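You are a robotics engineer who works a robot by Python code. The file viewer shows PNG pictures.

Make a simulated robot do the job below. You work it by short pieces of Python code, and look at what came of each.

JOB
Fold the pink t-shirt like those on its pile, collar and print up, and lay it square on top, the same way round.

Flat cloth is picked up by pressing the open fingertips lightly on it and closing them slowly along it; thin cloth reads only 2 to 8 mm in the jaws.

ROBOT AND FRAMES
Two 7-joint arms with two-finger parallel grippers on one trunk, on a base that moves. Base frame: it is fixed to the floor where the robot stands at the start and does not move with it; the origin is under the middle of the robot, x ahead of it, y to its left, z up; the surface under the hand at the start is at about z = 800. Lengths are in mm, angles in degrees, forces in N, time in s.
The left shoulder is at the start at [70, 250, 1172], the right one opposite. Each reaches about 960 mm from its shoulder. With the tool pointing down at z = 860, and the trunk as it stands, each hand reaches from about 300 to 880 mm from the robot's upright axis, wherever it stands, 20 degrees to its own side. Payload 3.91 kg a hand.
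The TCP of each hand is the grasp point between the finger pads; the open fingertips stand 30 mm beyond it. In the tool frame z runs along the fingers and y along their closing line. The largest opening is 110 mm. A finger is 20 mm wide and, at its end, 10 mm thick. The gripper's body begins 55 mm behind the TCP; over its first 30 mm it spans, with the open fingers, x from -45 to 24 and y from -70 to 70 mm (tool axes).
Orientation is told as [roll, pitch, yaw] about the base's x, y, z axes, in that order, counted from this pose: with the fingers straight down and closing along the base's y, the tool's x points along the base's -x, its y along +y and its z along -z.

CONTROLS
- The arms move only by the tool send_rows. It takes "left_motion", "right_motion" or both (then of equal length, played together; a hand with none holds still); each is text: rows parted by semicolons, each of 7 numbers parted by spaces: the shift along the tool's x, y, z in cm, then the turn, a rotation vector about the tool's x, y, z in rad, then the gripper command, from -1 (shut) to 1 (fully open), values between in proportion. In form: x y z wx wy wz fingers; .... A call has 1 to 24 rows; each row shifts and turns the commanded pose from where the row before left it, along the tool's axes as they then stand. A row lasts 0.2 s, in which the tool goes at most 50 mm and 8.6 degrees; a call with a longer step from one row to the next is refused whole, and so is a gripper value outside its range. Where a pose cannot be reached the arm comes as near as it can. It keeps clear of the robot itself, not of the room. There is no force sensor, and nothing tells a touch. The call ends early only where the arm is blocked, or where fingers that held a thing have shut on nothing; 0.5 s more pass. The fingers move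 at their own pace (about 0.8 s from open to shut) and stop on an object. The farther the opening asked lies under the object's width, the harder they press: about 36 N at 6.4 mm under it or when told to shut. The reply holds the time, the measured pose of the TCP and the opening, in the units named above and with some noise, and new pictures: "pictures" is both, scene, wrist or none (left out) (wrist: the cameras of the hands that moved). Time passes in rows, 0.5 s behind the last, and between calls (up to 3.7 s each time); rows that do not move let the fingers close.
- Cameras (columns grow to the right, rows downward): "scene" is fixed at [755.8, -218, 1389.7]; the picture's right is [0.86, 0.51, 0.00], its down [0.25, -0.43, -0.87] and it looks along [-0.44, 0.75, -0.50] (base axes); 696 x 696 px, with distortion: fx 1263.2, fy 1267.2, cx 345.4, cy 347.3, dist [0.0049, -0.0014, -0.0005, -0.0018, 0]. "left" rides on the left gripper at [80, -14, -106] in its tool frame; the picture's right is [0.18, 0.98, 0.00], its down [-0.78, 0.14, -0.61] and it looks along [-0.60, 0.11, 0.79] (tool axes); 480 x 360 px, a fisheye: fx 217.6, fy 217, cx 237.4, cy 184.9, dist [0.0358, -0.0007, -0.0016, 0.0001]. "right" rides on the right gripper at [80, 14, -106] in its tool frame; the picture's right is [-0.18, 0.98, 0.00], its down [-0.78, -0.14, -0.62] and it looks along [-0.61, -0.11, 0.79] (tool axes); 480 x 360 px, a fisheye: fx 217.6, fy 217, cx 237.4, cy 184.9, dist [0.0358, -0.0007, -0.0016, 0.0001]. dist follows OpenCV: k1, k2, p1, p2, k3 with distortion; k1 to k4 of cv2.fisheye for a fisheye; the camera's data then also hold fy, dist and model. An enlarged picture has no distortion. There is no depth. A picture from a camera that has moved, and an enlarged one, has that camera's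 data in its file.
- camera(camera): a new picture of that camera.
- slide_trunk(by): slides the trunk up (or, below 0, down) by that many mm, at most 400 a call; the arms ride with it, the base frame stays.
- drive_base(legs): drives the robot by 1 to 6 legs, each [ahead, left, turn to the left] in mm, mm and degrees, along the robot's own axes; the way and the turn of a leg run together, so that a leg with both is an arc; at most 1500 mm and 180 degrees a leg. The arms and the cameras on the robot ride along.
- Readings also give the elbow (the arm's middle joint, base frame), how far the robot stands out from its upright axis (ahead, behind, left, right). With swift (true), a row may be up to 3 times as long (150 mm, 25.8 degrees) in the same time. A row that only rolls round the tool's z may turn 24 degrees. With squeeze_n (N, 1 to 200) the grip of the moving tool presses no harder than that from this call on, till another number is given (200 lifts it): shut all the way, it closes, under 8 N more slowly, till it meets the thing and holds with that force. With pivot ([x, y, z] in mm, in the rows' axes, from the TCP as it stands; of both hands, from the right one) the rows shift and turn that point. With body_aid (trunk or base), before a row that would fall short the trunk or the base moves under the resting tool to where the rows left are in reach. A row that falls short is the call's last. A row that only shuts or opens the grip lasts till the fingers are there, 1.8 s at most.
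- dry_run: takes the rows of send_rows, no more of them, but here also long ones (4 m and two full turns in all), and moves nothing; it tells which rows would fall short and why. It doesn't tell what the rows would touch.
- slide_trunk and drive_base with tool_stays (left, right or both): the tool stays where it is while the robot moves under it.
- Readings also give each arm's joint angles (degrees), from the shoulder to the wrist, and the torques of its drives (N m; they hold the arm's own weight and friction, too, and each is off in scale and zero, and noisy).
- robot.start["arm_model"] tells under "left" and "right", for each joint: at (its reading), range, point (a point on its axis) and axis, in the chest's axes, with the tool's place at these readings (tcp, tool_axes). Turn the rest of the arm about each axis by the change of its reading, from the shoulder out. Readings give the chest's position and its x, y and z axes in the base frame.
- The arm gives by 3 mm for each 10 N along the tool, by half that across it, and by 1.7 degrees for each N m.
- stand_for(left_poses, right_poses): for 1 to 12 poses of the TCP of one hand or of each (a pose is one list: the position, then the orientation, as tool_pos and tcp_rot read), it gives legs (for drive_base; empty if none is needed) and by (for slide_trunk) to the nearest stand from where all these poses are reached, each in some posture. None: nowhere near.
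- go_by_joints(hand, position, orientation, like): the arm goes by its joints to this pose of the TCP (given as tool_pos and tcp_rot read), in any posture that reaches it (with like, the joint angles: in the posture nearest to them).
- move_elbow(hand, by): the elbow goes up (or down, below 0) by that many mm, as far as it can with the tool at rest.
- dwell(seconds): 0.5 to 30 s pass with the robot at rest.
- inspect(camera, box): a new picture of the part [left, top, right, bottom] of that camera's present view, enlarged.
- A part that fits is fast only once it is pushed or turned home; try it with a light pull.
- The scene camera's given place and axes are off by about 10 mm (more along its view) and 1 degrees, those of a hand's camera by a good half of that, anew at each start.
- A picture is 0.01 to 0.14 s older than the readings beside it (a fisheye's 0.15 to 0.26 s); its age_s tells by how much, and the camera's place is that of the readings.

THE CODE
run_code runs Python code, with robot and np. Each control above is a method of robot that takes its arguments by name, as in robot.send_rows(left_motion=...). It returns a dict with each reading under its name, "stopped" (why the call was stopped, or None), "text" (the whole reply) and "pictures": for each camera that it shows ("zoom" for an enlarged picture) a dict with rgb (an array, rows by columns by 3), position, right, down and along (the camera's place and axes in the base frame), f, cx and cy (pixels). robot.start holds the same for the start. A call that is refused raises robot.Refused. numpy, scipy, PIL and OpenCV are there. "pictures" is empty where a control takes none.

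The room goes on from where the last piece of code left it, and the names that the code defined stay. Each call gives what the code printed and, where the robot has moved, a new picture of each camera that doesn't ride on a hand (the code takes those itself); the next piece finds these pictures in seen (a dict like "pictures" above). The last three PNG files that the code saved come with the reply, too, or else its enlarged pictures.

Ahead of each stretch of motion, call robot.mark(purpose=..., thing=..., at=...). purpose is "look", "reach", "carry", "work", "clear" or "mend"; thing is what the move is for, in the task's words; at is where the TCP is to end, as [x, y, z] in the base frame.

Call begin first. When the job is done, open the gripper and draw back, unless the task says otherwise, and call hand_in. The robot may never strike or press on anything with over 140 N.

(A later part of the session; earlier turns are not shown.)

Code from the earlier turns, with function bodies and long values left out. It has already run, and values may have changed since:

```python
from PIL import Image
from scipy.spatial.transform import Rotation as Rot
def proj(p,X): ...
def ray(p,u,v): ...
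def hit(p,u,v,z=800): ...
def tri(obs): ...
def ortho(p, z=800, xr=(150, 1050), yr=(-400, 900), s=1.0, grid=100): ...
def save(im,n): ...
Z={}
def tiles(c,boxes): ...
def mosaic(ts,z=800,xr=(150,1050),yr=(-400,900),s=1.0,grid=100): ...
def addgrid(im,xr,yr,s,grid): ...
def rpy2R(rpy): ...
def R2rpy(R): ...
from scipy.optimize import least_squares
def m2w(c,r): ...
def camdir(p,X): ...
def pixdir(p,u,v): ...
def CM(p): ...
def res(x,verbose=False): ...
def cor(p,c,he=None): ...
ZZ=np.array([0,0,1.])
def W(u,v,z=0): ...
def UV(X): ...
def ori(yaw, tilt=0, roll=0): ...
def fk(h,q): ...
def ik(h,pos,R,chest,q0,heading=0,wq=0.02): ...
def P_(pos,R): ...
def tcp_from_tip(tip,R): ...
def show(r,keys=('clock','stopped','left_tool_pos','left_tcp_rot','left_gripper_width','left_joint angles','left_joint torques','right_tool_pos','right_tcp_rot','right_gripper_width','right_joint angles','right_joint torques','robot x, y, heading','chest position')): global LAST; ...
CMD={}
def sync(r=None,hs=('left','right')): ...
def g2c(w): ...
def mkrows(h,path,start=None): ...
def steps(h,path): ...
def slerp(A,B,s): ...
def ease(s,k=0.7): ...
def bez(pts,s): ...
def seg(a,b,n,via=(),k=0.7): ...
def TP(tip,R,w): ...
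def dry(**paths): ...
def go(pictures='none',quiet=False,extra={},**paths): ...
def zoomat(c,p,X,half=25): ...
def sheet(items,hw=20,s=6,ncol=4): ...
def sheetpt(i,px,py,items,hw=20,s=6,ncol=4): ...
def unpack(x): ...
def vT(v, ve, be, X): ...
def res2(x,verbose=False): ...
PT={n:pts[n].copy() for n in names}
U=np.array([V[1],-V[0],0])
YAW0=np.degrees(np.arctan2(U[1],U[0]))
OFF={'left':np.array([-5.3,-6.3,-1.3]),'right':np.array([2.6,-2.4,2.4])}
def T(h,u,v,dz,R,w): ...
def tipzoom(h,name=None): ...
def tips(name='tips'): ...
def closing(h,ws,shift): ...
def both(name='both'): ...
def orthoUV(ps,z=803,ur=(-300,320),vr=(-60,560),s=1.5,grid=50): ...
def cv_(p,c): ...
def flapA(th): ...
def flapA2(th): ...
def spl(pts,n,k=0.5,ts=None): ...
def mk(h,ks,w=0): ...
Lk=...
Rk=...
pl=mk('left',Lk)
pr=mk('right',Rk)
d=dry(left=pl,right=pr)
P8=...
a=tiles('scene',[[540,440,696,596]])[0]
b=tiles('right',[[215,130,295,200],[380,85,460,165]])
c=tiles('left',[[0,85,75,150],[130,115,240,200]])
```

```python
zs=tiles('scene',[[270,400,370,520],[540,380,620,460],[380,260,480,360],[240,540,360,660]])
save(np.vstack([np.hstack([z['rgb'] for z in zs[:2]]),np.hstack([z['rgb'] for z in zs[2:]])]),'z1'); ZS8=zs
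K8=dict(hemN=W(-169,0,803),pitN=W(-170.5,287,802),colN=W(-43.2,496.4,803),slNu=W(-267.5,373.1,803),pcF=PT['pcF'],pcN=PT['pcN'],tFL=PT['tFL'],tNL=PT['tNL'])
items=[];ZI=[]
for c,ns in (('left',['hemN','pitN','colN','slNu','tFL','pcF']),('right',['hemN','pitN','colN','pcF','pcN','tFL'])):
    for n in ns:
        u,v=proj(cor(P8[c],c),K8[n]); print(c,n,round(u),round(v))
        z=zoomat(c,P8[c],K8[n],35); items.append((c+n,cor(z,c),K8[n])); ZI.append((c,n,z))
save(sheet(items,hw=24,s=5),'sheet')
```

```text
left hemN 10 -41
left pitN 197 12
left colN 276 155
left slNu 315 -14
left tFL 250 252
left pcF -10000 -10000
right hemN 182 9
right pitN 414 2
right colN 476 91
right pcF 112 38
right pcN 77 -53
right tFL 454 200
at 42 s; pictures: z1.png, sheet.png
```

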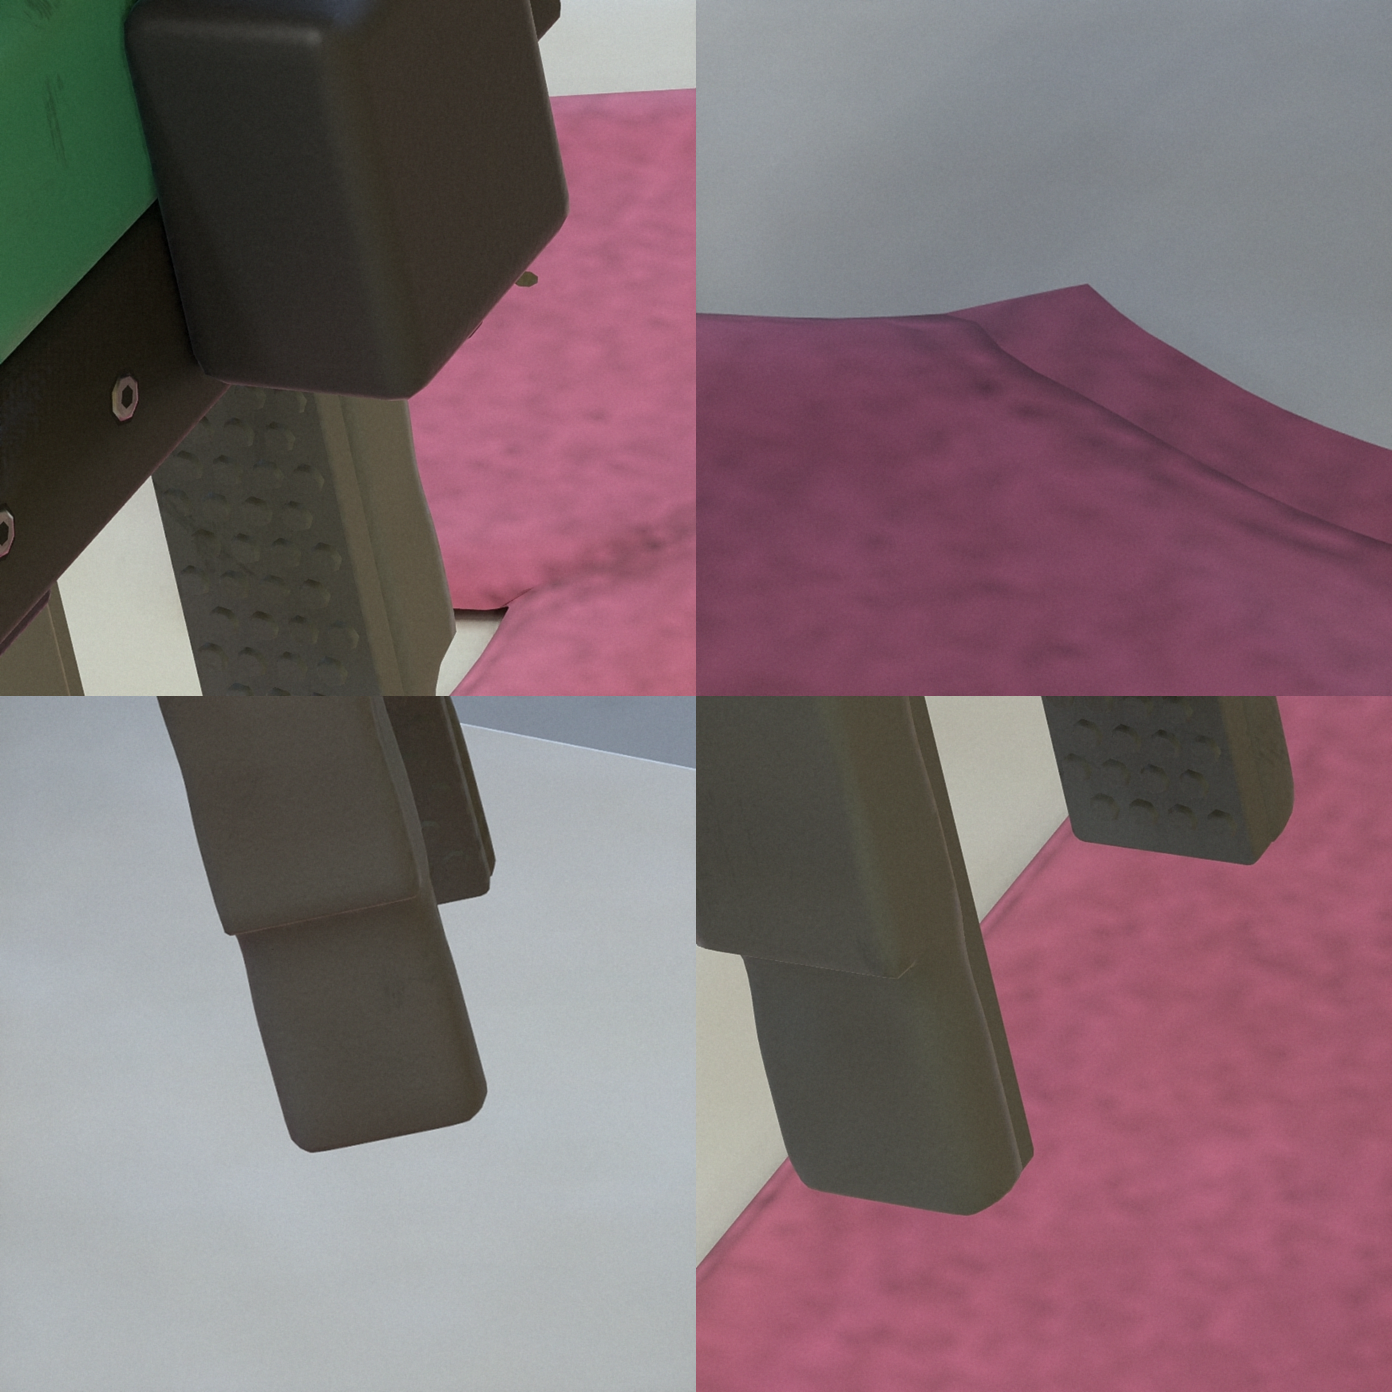

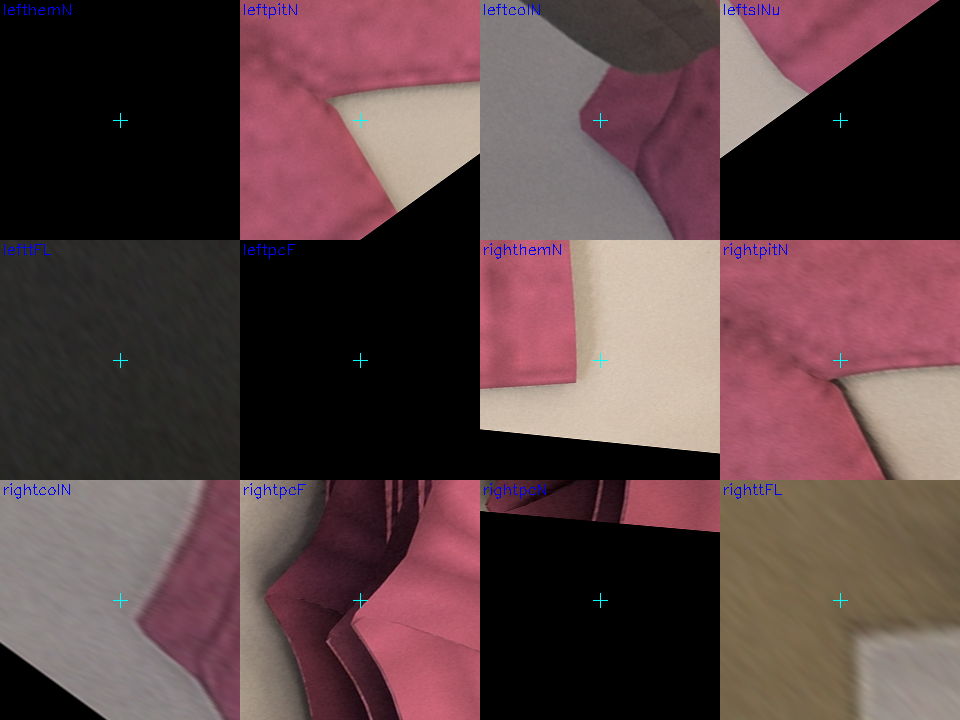

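```python
def sceneC(p): return cor(p,'scene')
K8['pitN']=hit(sceneC(ZS8[0]),508,607,802); K8['colN']=hit(sceneC(ZS8[1]),1088-696,284,803); print(UV(K8['pitN']),UV(K8['colN']))
def fitview(c,pic,rd,hobs,sobs,prior=np.zeros(3),sp=4.):
    t=np.array(rd[c+'_tool_pos']); R=rpy2R(rd[c+'_tcp_rot']); p=cor(pic,c); C=CM(p)
    def f(x):
        Q=Rot.from_rotvec(x[3:]).as_matrix(); pos=t+Q@(p['position']-t)+x[:3]; r=list((x[:3]-prior)/sp)+list(x[3:]/np.radians(0.35))
        for X,d,sg in hobs:
            w=(Q@C).T@(X-pos); L=np.linalg.norm(w); r+=list((w/L-d)*L/sg)
        for Xt,sp_,u,v,sg in sobs:
            X=t+x[:3]+Q@R@np.array(Xt); d=ray(sp_,u,v); w=X-sp_['position']; r+=list((w-d*(w@d))/sg)
        return np.array(r)
    s=least_squares(f,np.zeros(6),x_scale=[1,1,1,.002,.002,.002]); sd=np.sqrt(np.diag(np.linalg.inv(s.jac.T@s.jac)))
    print(c,'off',s.x[:3],np.degrees(s.x[3:]),'sd',sd[:3],'cost',round(s.cost,1)); return s.x
def fixv(pic,c,rd,x):
    q=cor(pic,c); t=np.array(rd[c+'_tool_pos']); Q=Rot.from_rotvec(x[3:]).as_matrix()
    q['position']=t+Q@(q['position']-t)+x[:3]
    for k in ('right','down','along'): q[k]=Q@q[k]
    return q
sp=lambda i,x,y: sheetpt(i,x,y,items,hw=24,s=5)
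RD8=LAST
xl=fitview('left',P8['left'],RD8,[(K8['pitN'],sp(1,330,100),1),(K8['colN'],sp(2,580,125),1.5)],[((-10,21,30),sceneC(ZS8[2]),490,893-696,1),((0,-29,30),sceneC(ZS8[2]),392,1137-696,1.5)])
xr=fitview('right',P8['right'],RD8,[(K8['pitN'],sp(7,833,380),1),(K8['colN'],sp(8,136,621),1.5),(PT['pcF'],sp(9,352,623),1.5),(PT['tFL'],sp(11,855,630),5)],[((10,21.2,30),sceneC(ZS8[3]),1074-696,839-696,1),((-10,21.2,30),sceneC(ZS8[3]),1254-696,866-696,1)])
Ls=fixv(Z['s8l'],'left',RD8,xl); Rs=fixv(Z['s8r'],'right',RD8,xr); Ss=sceneC(Z['s8s']); Lh=fixv(Z['h8l'],'left',RD8,xl); Rh=fixv(Z['h8r'],'right',RD8,xr)
fp=lambda x,y:(479.5-(x%800)*0.6,479.5-y*0.6)
for n,ob in dict(lowcorner=[(Ss,362,541),(Rs,*fp(1492,277)),(Ls,*fp(650,455))],peak=[(Ss,345,187),(Rs,*fp(1202,331))],pit=[(Ss,212,568),(Rs,*fp(1505,328)),(Ls,*fp(688,558))],nose=[(Ss,163,120),(Rs,*fp(1033,505)),(Ls,*fp(160,462))],pleat=[(Ss,440,92),(Rs,*fp(1055,372)),(Ls,*fp(160,295))],hemfold=[(Lh,*fp(604,145)),(Rh,*fp(1415,262))],hempeak=[(Lh,*fp(465,64)),(Rh,*fp(1165,222))],hemnose=[(Lh,*fp(480,120)),(Rh,*fp(1135,455))]).items():
    X,e_=tri(ob); print(n,UV(X).round(0),np.round(e_,1))
print(UV(hit(fixv(P8['right'],'right',RD8,xr),(1166-840)/1.75,8/1.75,803)))
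save(np.hstack([orthoUV([fixv(P8[c],c,RD8,x_)],z=808,ur=(-200,200),vr=(-60,560),s=1.4,grid=50) for c,x_ in (('left',xl),('right',xr))]),'o')
```

```text
[-169.93  290.51  802.  ] [-42.52 497.34 803.  ]
left off [-1.84 -3.47 -1.36] [ 0.21 -0.04 -0.42] sd [0.85 1.17 0.96] cost 3.3
right off [4.13 0.48 2.8 ] [-0.09 -0.06  0.01] sd [0.8  1.01 0.99] cost 1.0
lowcorner [ 44. 297. 817.] [0.6 0.6 1. ]
peak [ 22. 357. 840.] [0.2 0.2]
pit [ 23. 284. 814.] [0.3 0.4 0.6]
nose [-18. 393. 818.] [0.9 2.3 2.1]
pleat [ 25. 416. 824.] [1.  1.5 1. ]
hemfold [ 95.  10. 817.] [4.1 4.1]
hempeak [136.  53. 805.] [0.9 0.9]
hemnose [ 77.  63. 807.] [2.1 2.1]
[-167.67    5.56  803.  ]
at 42 s; pictures: o.png
```

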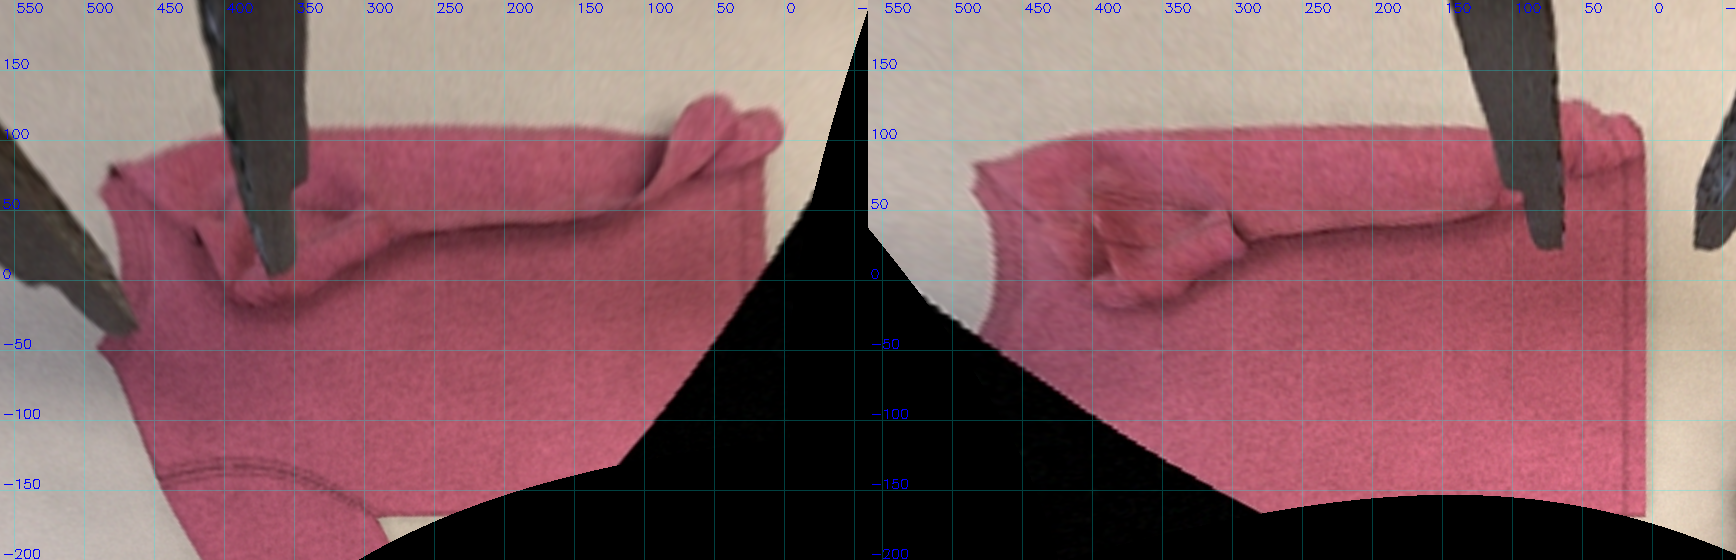

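```python
OFF['left']=np.array([-2.5,-4.,-2.5]); OFF['right']=np.array([3.2,-1.2,3.8])
aL=T('left',60,348,52,ori(YAW0,0),34); aR=T('right',145,40,45,ori(YAW0,0),30)
pl=seg(CMD['left'],aL,9,via=[aL[0]+ZZ*50-U*40]); pr=seg(CMD['right'],aR,9,via=[aR[0]+ZZ*55-U*40])
d=dry(left=pl,right=pr)
if 'every row' in d['text']:
    robot.mark(purpose='mend',thing='curled sleeve end and hem corner of the pink t-shirt',at=[float(v) for v in aL[0]])
    r=go(left=pl,right=pr); P9=both(); RD9=r
    b=tiles('right',[[170,40,330,180]]); c=tiles('left',[[10,70,70,130]]); Z['h9r'],Z['h9l']=b[0],c[0]
    Image.fromarray(np.hstack([z['rgb'][::-1,::-1] for z in (c[0],b[0])])).resize((1600,800),Image.LANCZOS).save('z2.png')
```

```text
DRY {'left': (np.float64(37.2), np.float64(4.1)), 'right': (np.float64(41.5), np.float64(1.5))} every row is in reach
clock 45.0
stopped None
left pos [591.0, 529.0, 884.5] err [0.8 0.3 0.2] [-0.2 -0.   0. ] w 33.1 
   q [81.5, 25.9, -92.1, 89.1, 82.2, -83.7, 66.6] tau [18.18, -0.47, 9.28, 0.52, 0.18, -0.08, 0.09]
right pos [687.4, 222.7, 871.4] err [-1.  -1.   0.4] [ 0.  -0.1 -0.1] w 31.0 
   q [85.7, 31.6, -99.7, 72.0, -90.0, 77.2, -142.0] tau [28.6, 0.48, 8.93, -0.52, 0.07, -0.01, 0.19]
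at 45 s; pictures: scene, both.png, z2.png
```

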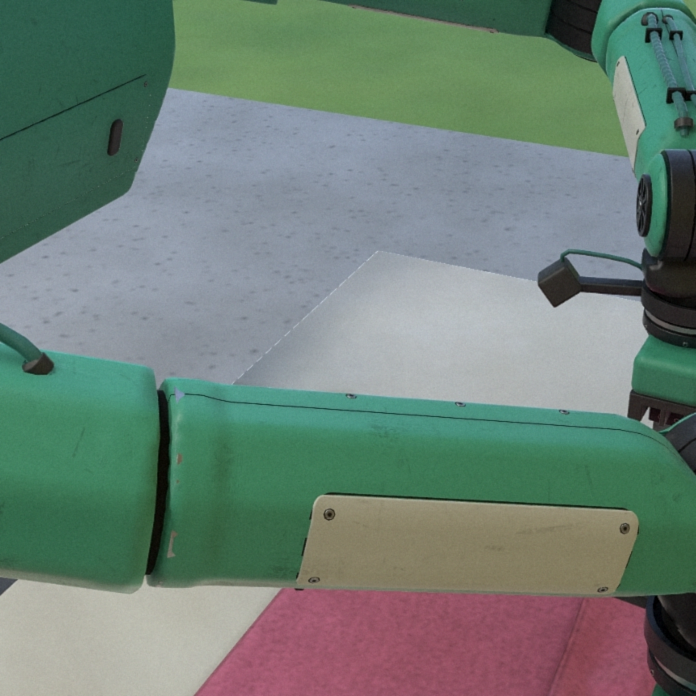

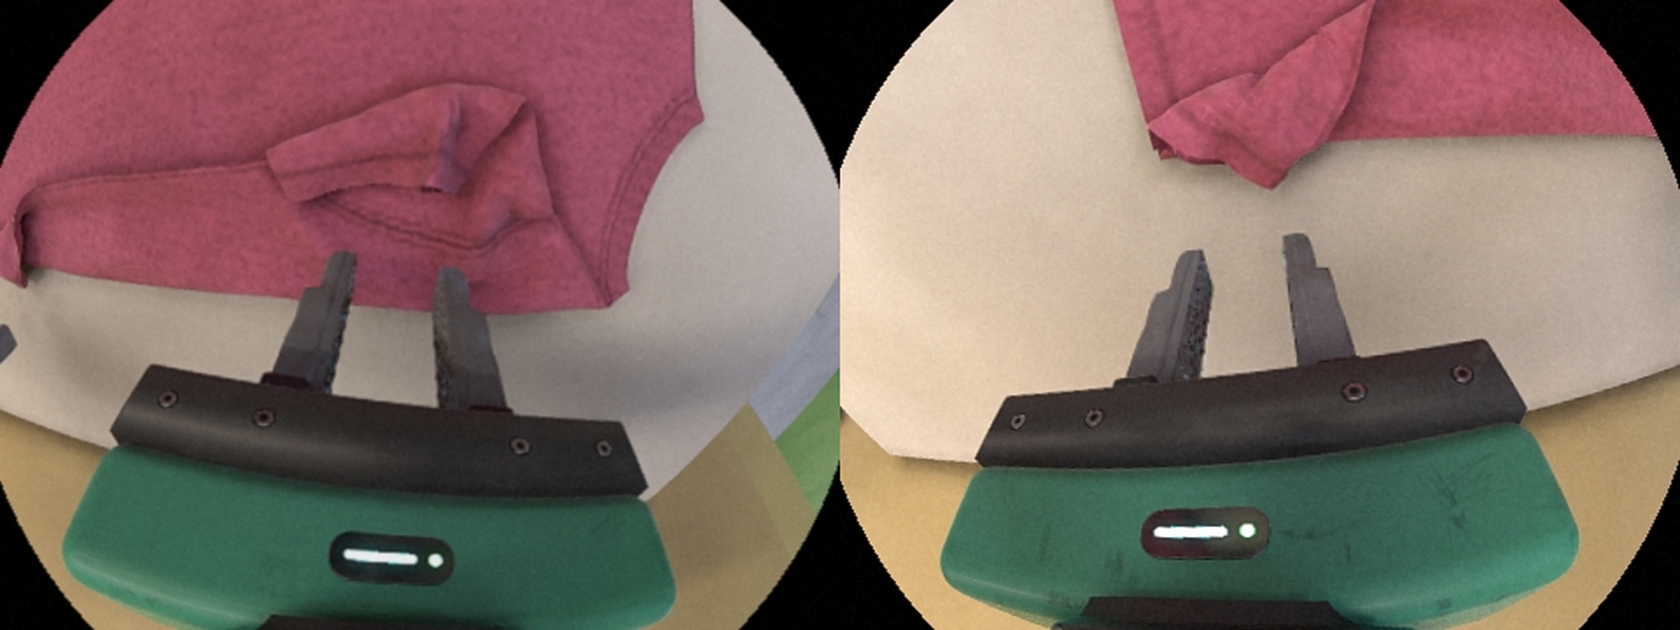

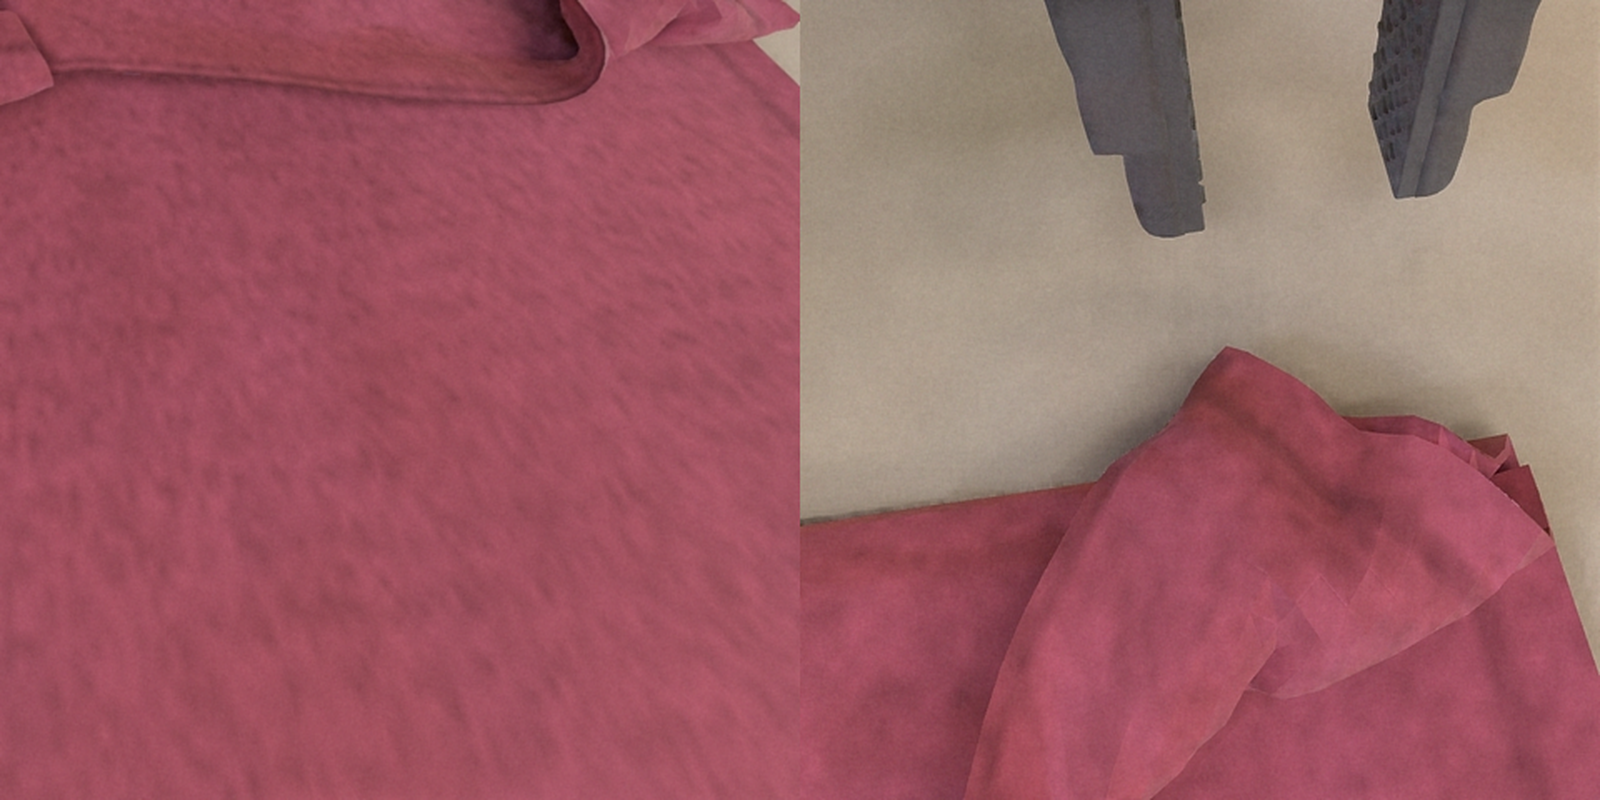

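```python
c=tiles('left',[[0,105,50,175]])[0]; Z['h9l2']=c
Image.fromarray(c['rgb'][::-1,::-1]).resize((800,800),Image.LANCZOS).save('z2.png')
R9=cv_(Z['h9r'],'right')
for z in (803,810,816,822): print(z,[UV(hit(R9,*fp(*q),z)).round(0) for q in ((1227,347),(1100,482),(1550,540),(1275,697),(1510,436),(820,518))])
for a in ((1165,222),(1130,228),(1200,230)):
    X,e_=tri([(R9,*fp(1227,347)),(Rh,*fp(*a))]); print(UV(X).round(0),np.round(e_,1))
save(np.hstack([orthoUV([cv_(P9['left'],'left')],z=812,ur=(-100,160),vr=(230,520),s=2.6,grid=20),orthoUV([R9,cv_(P9['right'],'right')],z=812,ur=(-100,160),vr=(-40,200),s=2.6,grid=20)]),'o')
```

```text
803 [array([129.,  54., 803.]), array([109.,  81., 803.]), array([ 87.,   4., 803.]), array([ 73.,  55., 803.]), array([104.,   5., 803.]), array([112., 130., 803.])]
810 [array([127.,  54., 810.]), array([108.,  80., 810.]), array([ 86.,   6., 810.]), array([ 73.,  55., 810.]), array([103.,   7., 810.]), array([111., 127., 810.])]
816 [array([125.,  54., 816.]), array([106.,  79., 816.]), array([ 85.,   8., 816.]), array([ 73.,  55., 816.]), array([101.,   9., 816.]), array([109., 125., 816.])]
822 [array([123.,  54., 822.]), array([105.,  78., 822.]), array([ 85.,   9., 822.]), array([ 73.,  55., 822.]), array([100.,  10., 822.]), array([108., 122., 822.])]
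[126.  53. 812.] [1. 1.]
[126.  57. 812.] [2.2 2.2]
[128.  50. 807.] [4.2 4.2]
at 45 s; pictures: z2.png, o.png
```

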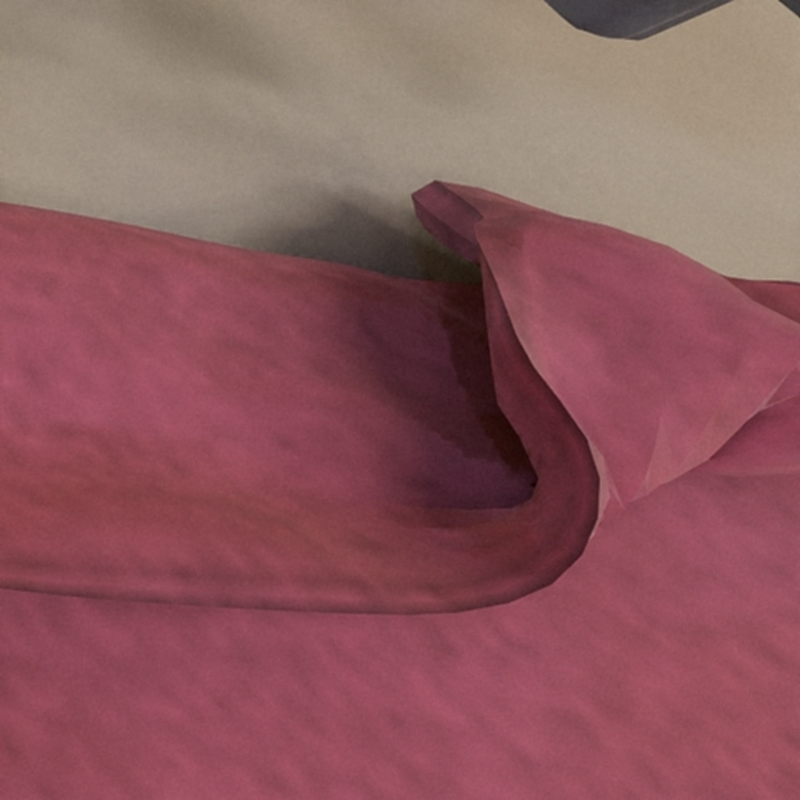

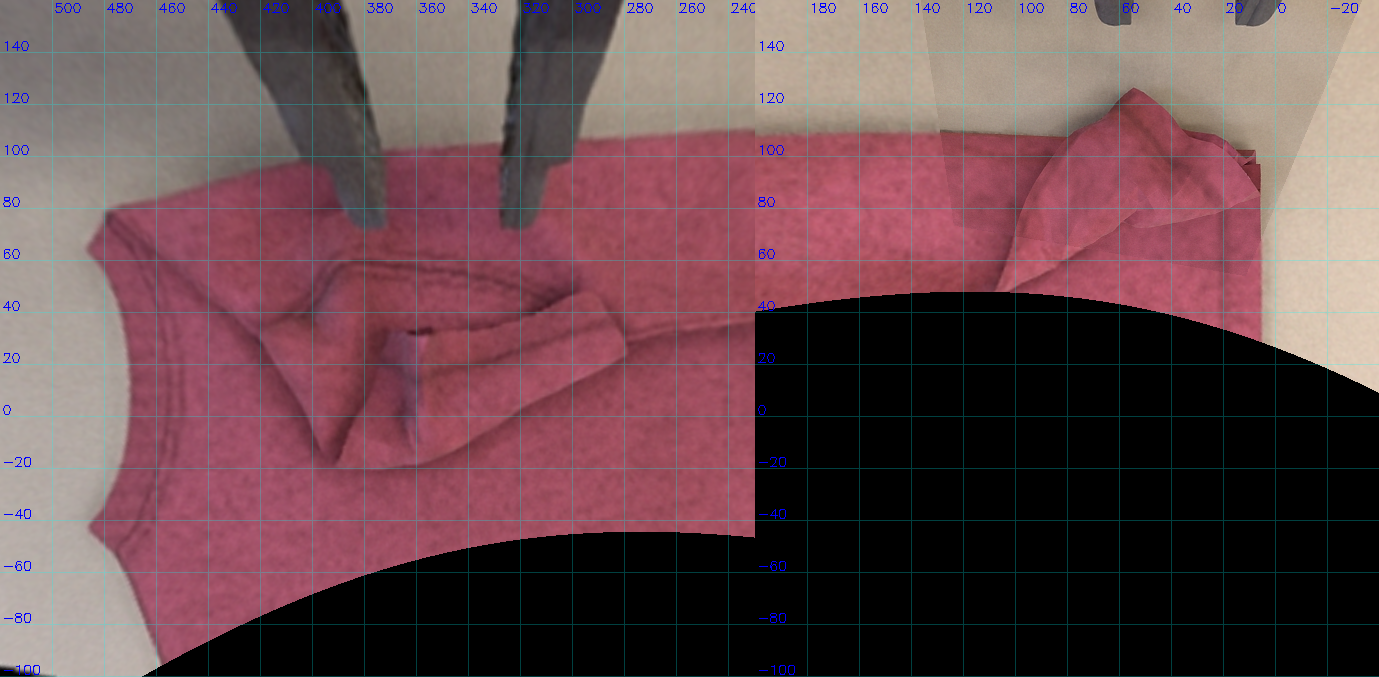

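```python
m=np.array([-0.85,-0.53]); c0=np.array([110,73.])
def rk(s,z,yaw=28,tl=0,w=26): q=c0+m*s; return (q[0],q[1],z,yaw,tl,w)
Rk=[(144,58,40,8,0,28),(142,78,30,16,0,26),rk(-34,20,23),rk(-26,15),rk(-14,15),rk(-1,15),rk(12,15),rk(25,14.5),rk(38,14),rk(50,14),rk(60,14)]
Lk=[(62,345,43,0,0,30),(63,341,31,0,0,30),(62,339,21,0,0,30),(56,338,16,0,0,30),(45,338,15,0,0,30),(33,338,15,0,0,30),(20,338,15,0,0,30),(7,338,15,0,0,30),(-6,338,15,0,0,30),(-17,338,15,0,0,30),(-26,338,15,0,0,30)]
pl=mk('left',Lk); pr=mk('right',Rk)
d=dry(left=pl,right=pr)
if 'every row' in d['text']:
    robot.mark(purpose='mend',thing='stroke out the curled sleeve end and hem corner',at=[float(v) for v in pl[-1][0]])
    r=go(left=pl,right=pr); P10=both(); tips()
```

```text
DRY {'left': (np.float64(13.0), np.float64(0.0)), 'right': (np.float64(22.4), np.float64(8.0))} every row is in reach
clock 47.6
stopped None
left pos [505.2, 513.4, 848.1] err [0.3 0.  0.8] [0. 0. 0.] w 30.2 
   q [79.0, 28.2, -96.2, 103.1, 77.6, -81.1, 79.2] tau [16.0, -0.59, 8.93, 2.15, 0.24, -0.08, 0.1]
right pos [601.4, 219.2, 840.4] err [-1.1 -0.4  0.4] [ 0.   0.  -0.1] w 24.8 
   q [85.1, 39.8, -103.5, 90.7, -94.3, 73.4, -158.7] tau [24.08, -0.37, 8.89, 0.24, 0.07, 0.09, 0.18]
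at 48 s; pictures: scene, both.png, tips.png
```

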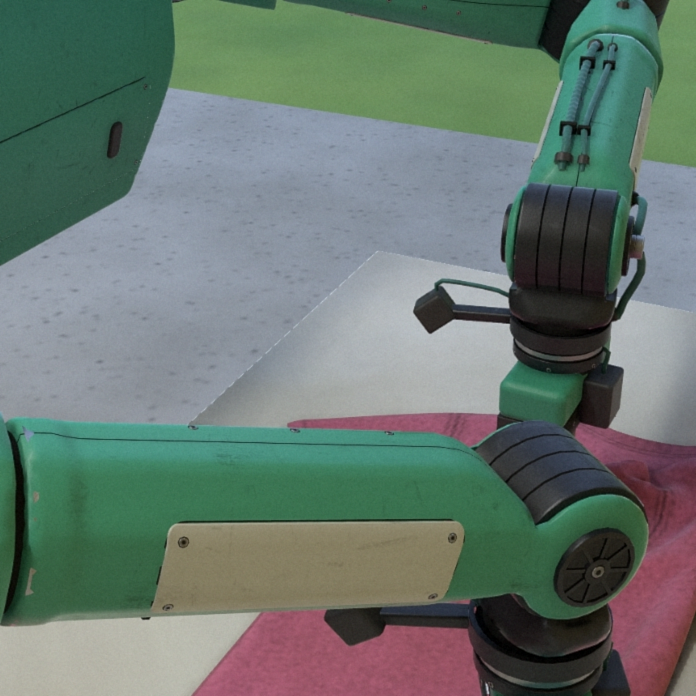

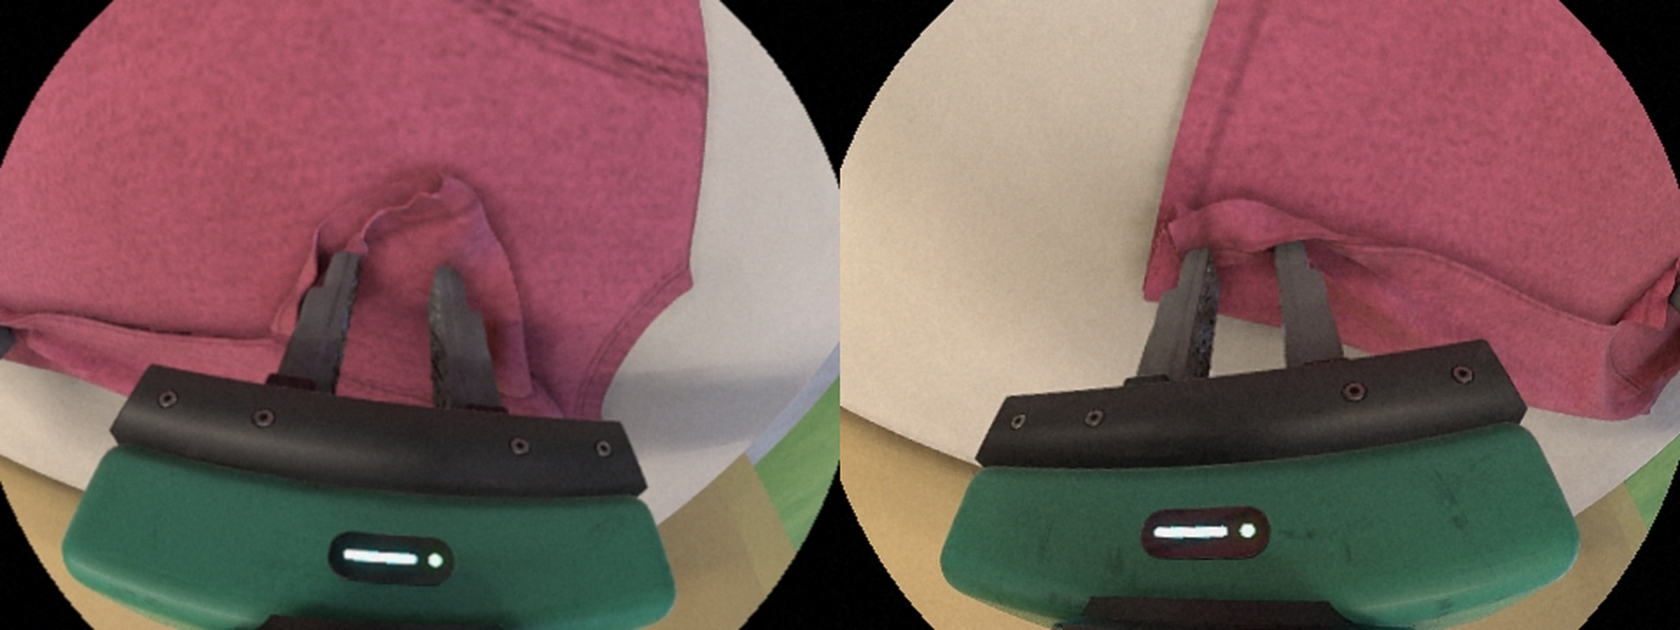

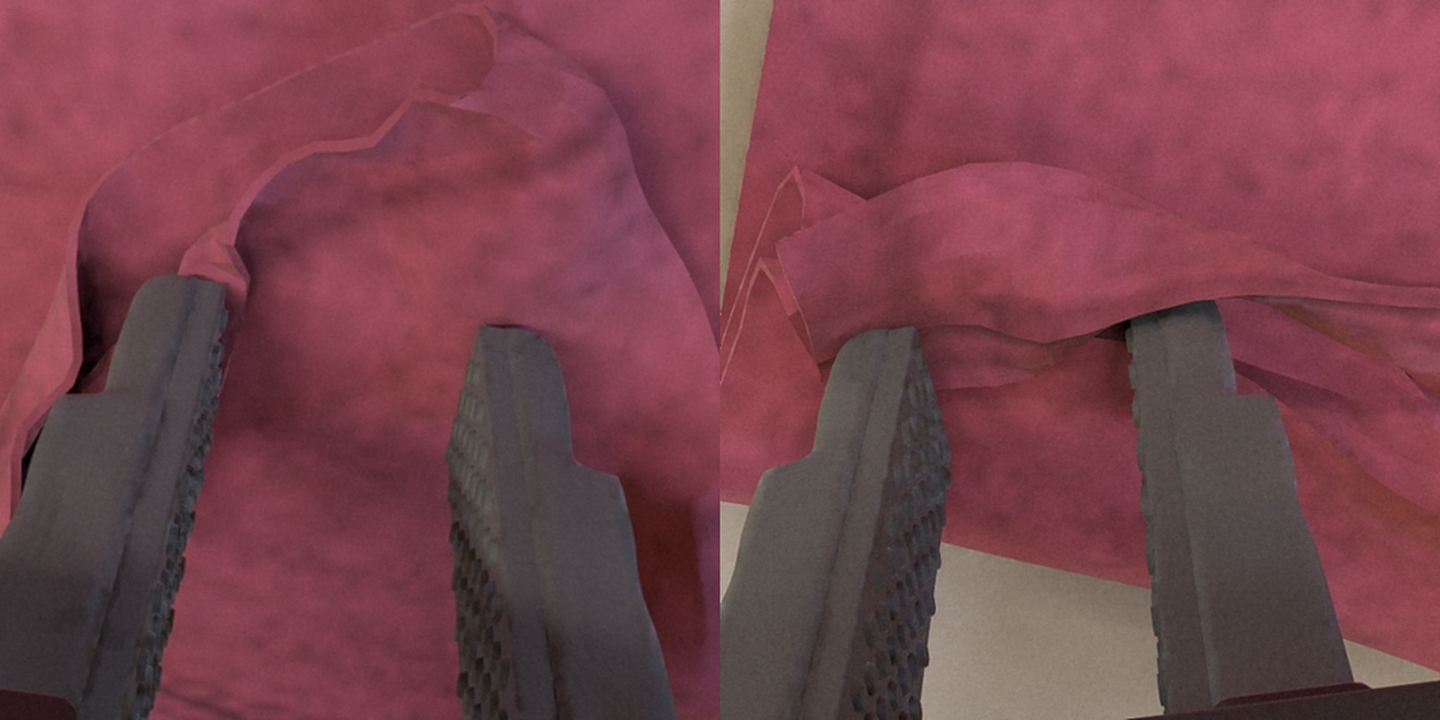

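```python
Rk=[rk(68,14),rk(80,14),rk(93,14),rk(106,14),rk(118,15),rk(130,19),(-14,1,32,24,2,30),(-30,2,54,19,4,34),(-46,10,80,13,6,38),(-58,20,104,8,7,42),(-66,28,122,4,8,42),(-70,32,130,2,8,42)]
Lk=[(-33,338,15,0,0,30),(-43,339,15,0,0,30),(-54,341,15,0,0,30),(-65,343,15,0,0,30),(-76,345,16,0,0,30),(-87,346,20,0,0,30),(-99,347,33,2,2,30),(-111,348,55,5,4,34),(-122,349,80,8,6,38),(-131,350,104,11,8,42),(-137,351,122,14,9,42),(-140,352,130,15,10,42)]
pl=mk('left',Lk); pr=mk('right',Rk)
d=dry(left=pl,right=pr)
if 'every row' in d['text']:
    robot.mark(purpose='mend',thing='stroke out the curled sleeve end and hem corner',at=[float(v) for v in pl[-1][0]])
    r=go(left=pl,right=pr); P11=both(); RD11=r
    save(np.hstack([orthoUV([fixv(P11[c],c,r,x_)],z=808,ur=(-300,200),vr=(-60,560),s=1.4,grid=50) for c,x_ in (('left',xl),('right',xr))]),'o')
```

```text
DRY {'left': (np.float64(27.7), np.float64(3.6)), 'right': (np.float64(32.0), np.float64(6.3))} every row is in reach
clock 50.7
stopped None
left pos [386.2, 518.2, 962.5] err [ 0.8 -0.4  0.7] [ 0.  -0.   0.1] w 42.1 
   q [87.2, 30.5, -91.2, 130.4, 77.4, -94.3, 117.6] tau [13.54, -0.6, 7.97, 0.17, 0.14, -0.14, 0.06]
right pos [469.1, 200.8, 956.2] err [-1.1 -1.2  0.5] [ 0.  -0.1 -0.2] w 42.1 
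   q [94.2, 57.1, -99.5, 124.7, -99.0, 80.2, -116.1] tau [18.39, -1.81, 8.38, -0.7, -0.01, 0.04, 0.1]
at 51 s; pictures: scene, both.png, o.png
```

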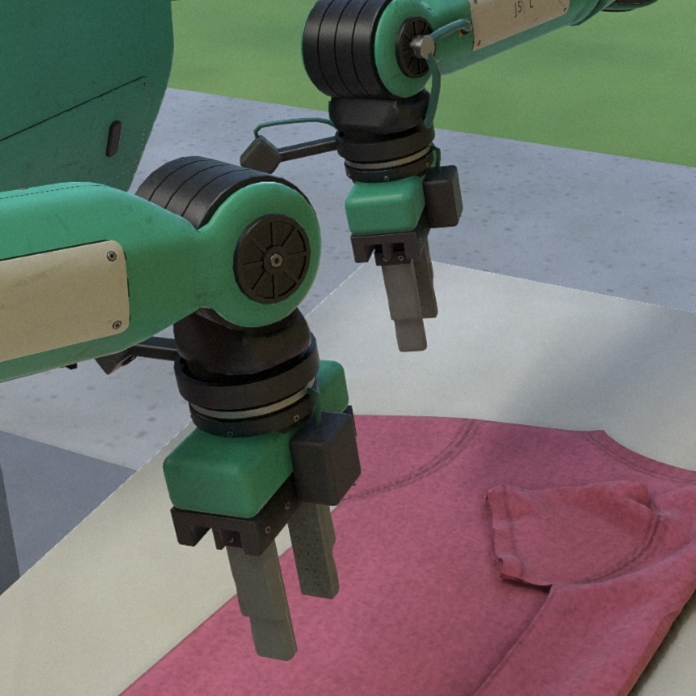

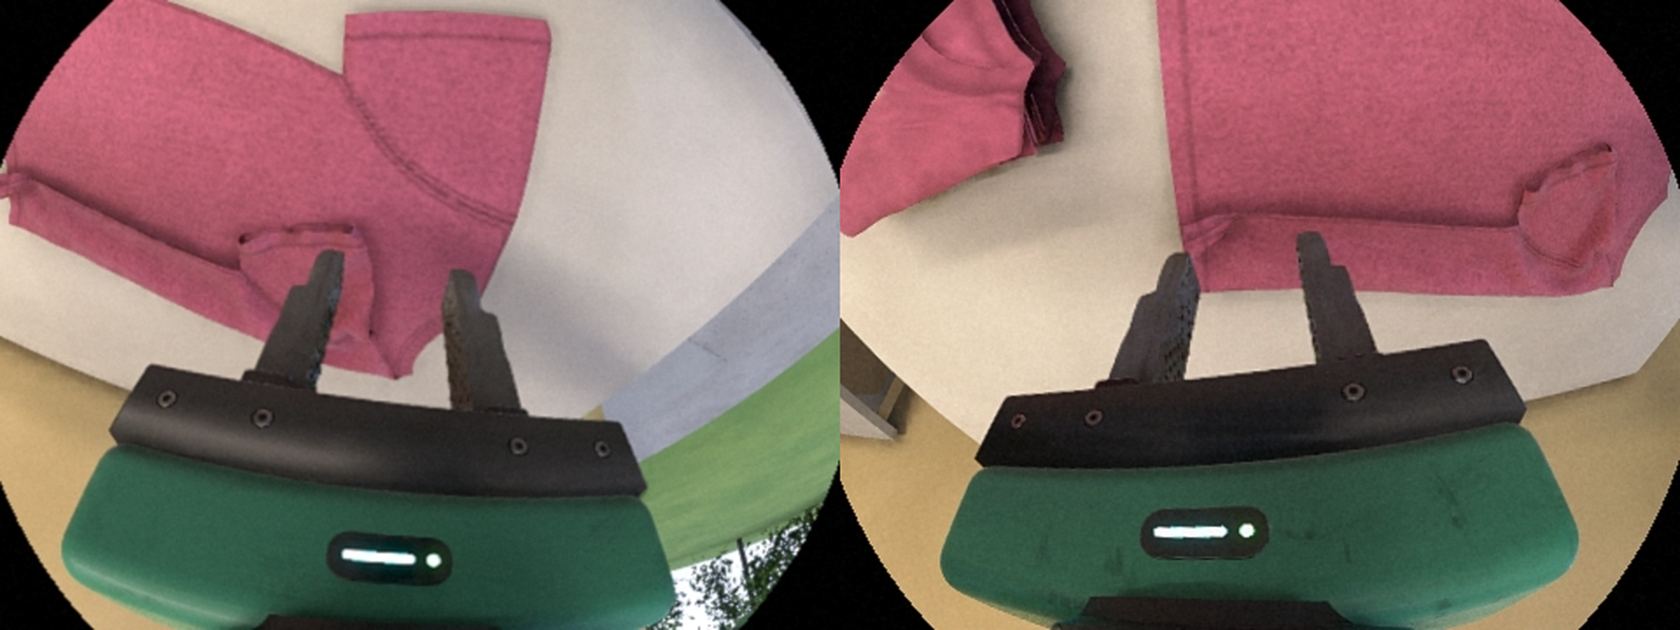

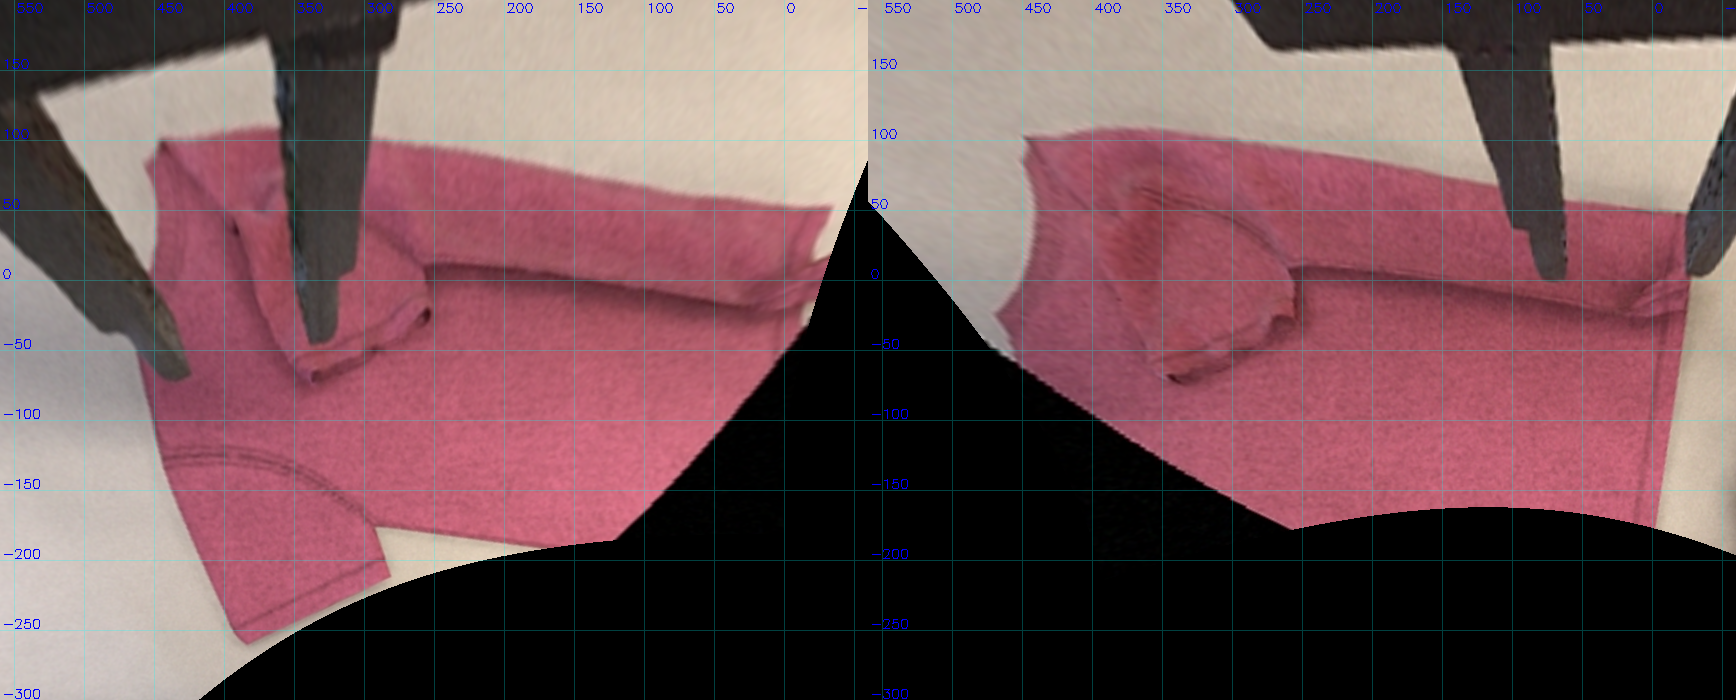

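```python
b=tiles('right',[[175,100,255,180],[150,0,250,70],[230,0,400,100],[370,40,480,180]]); c=tiles('left',[[0,70,70,150],[0,0,130,100],[150,0,330,100],[190,120,300,230]])
Z['h11r'],Z['h11l']=b[0],c[0]; T11r=b; T11l=c
Image.fromarray(np.hstack([z['rgb'][::-1,::-1] for z in (c[0],b[0])])).resize((1600,800),Image.LANCZOS).save('z2.png')
save(orthoUV([fixv(z,'right',RD11,xr) for z in b+[P11['right']]],z=803,ur=(-300,150),vr=(-80,520),s=2,grid=20),'oR')
save(orthoUV([fixv(z,'left',RD11,xl) for z in c+[P11['left']]],z=803,ur=(-300,150),vr=(-80,520),s=2,grid=20),'oL')
sc=sceneC(seen['scene']); print([UV(hit(sc,*q,803)).round(1) for q in ((603,430),(122,695),(236,594))])
```

```text
[array([-20.8, 477.4, 803. ]), array([-209.6,   46. ,  803. ]), array([-193.8,  161.4,  803. ])]
at 51 s; pictures: z2.png, oR.png, oL.png
```

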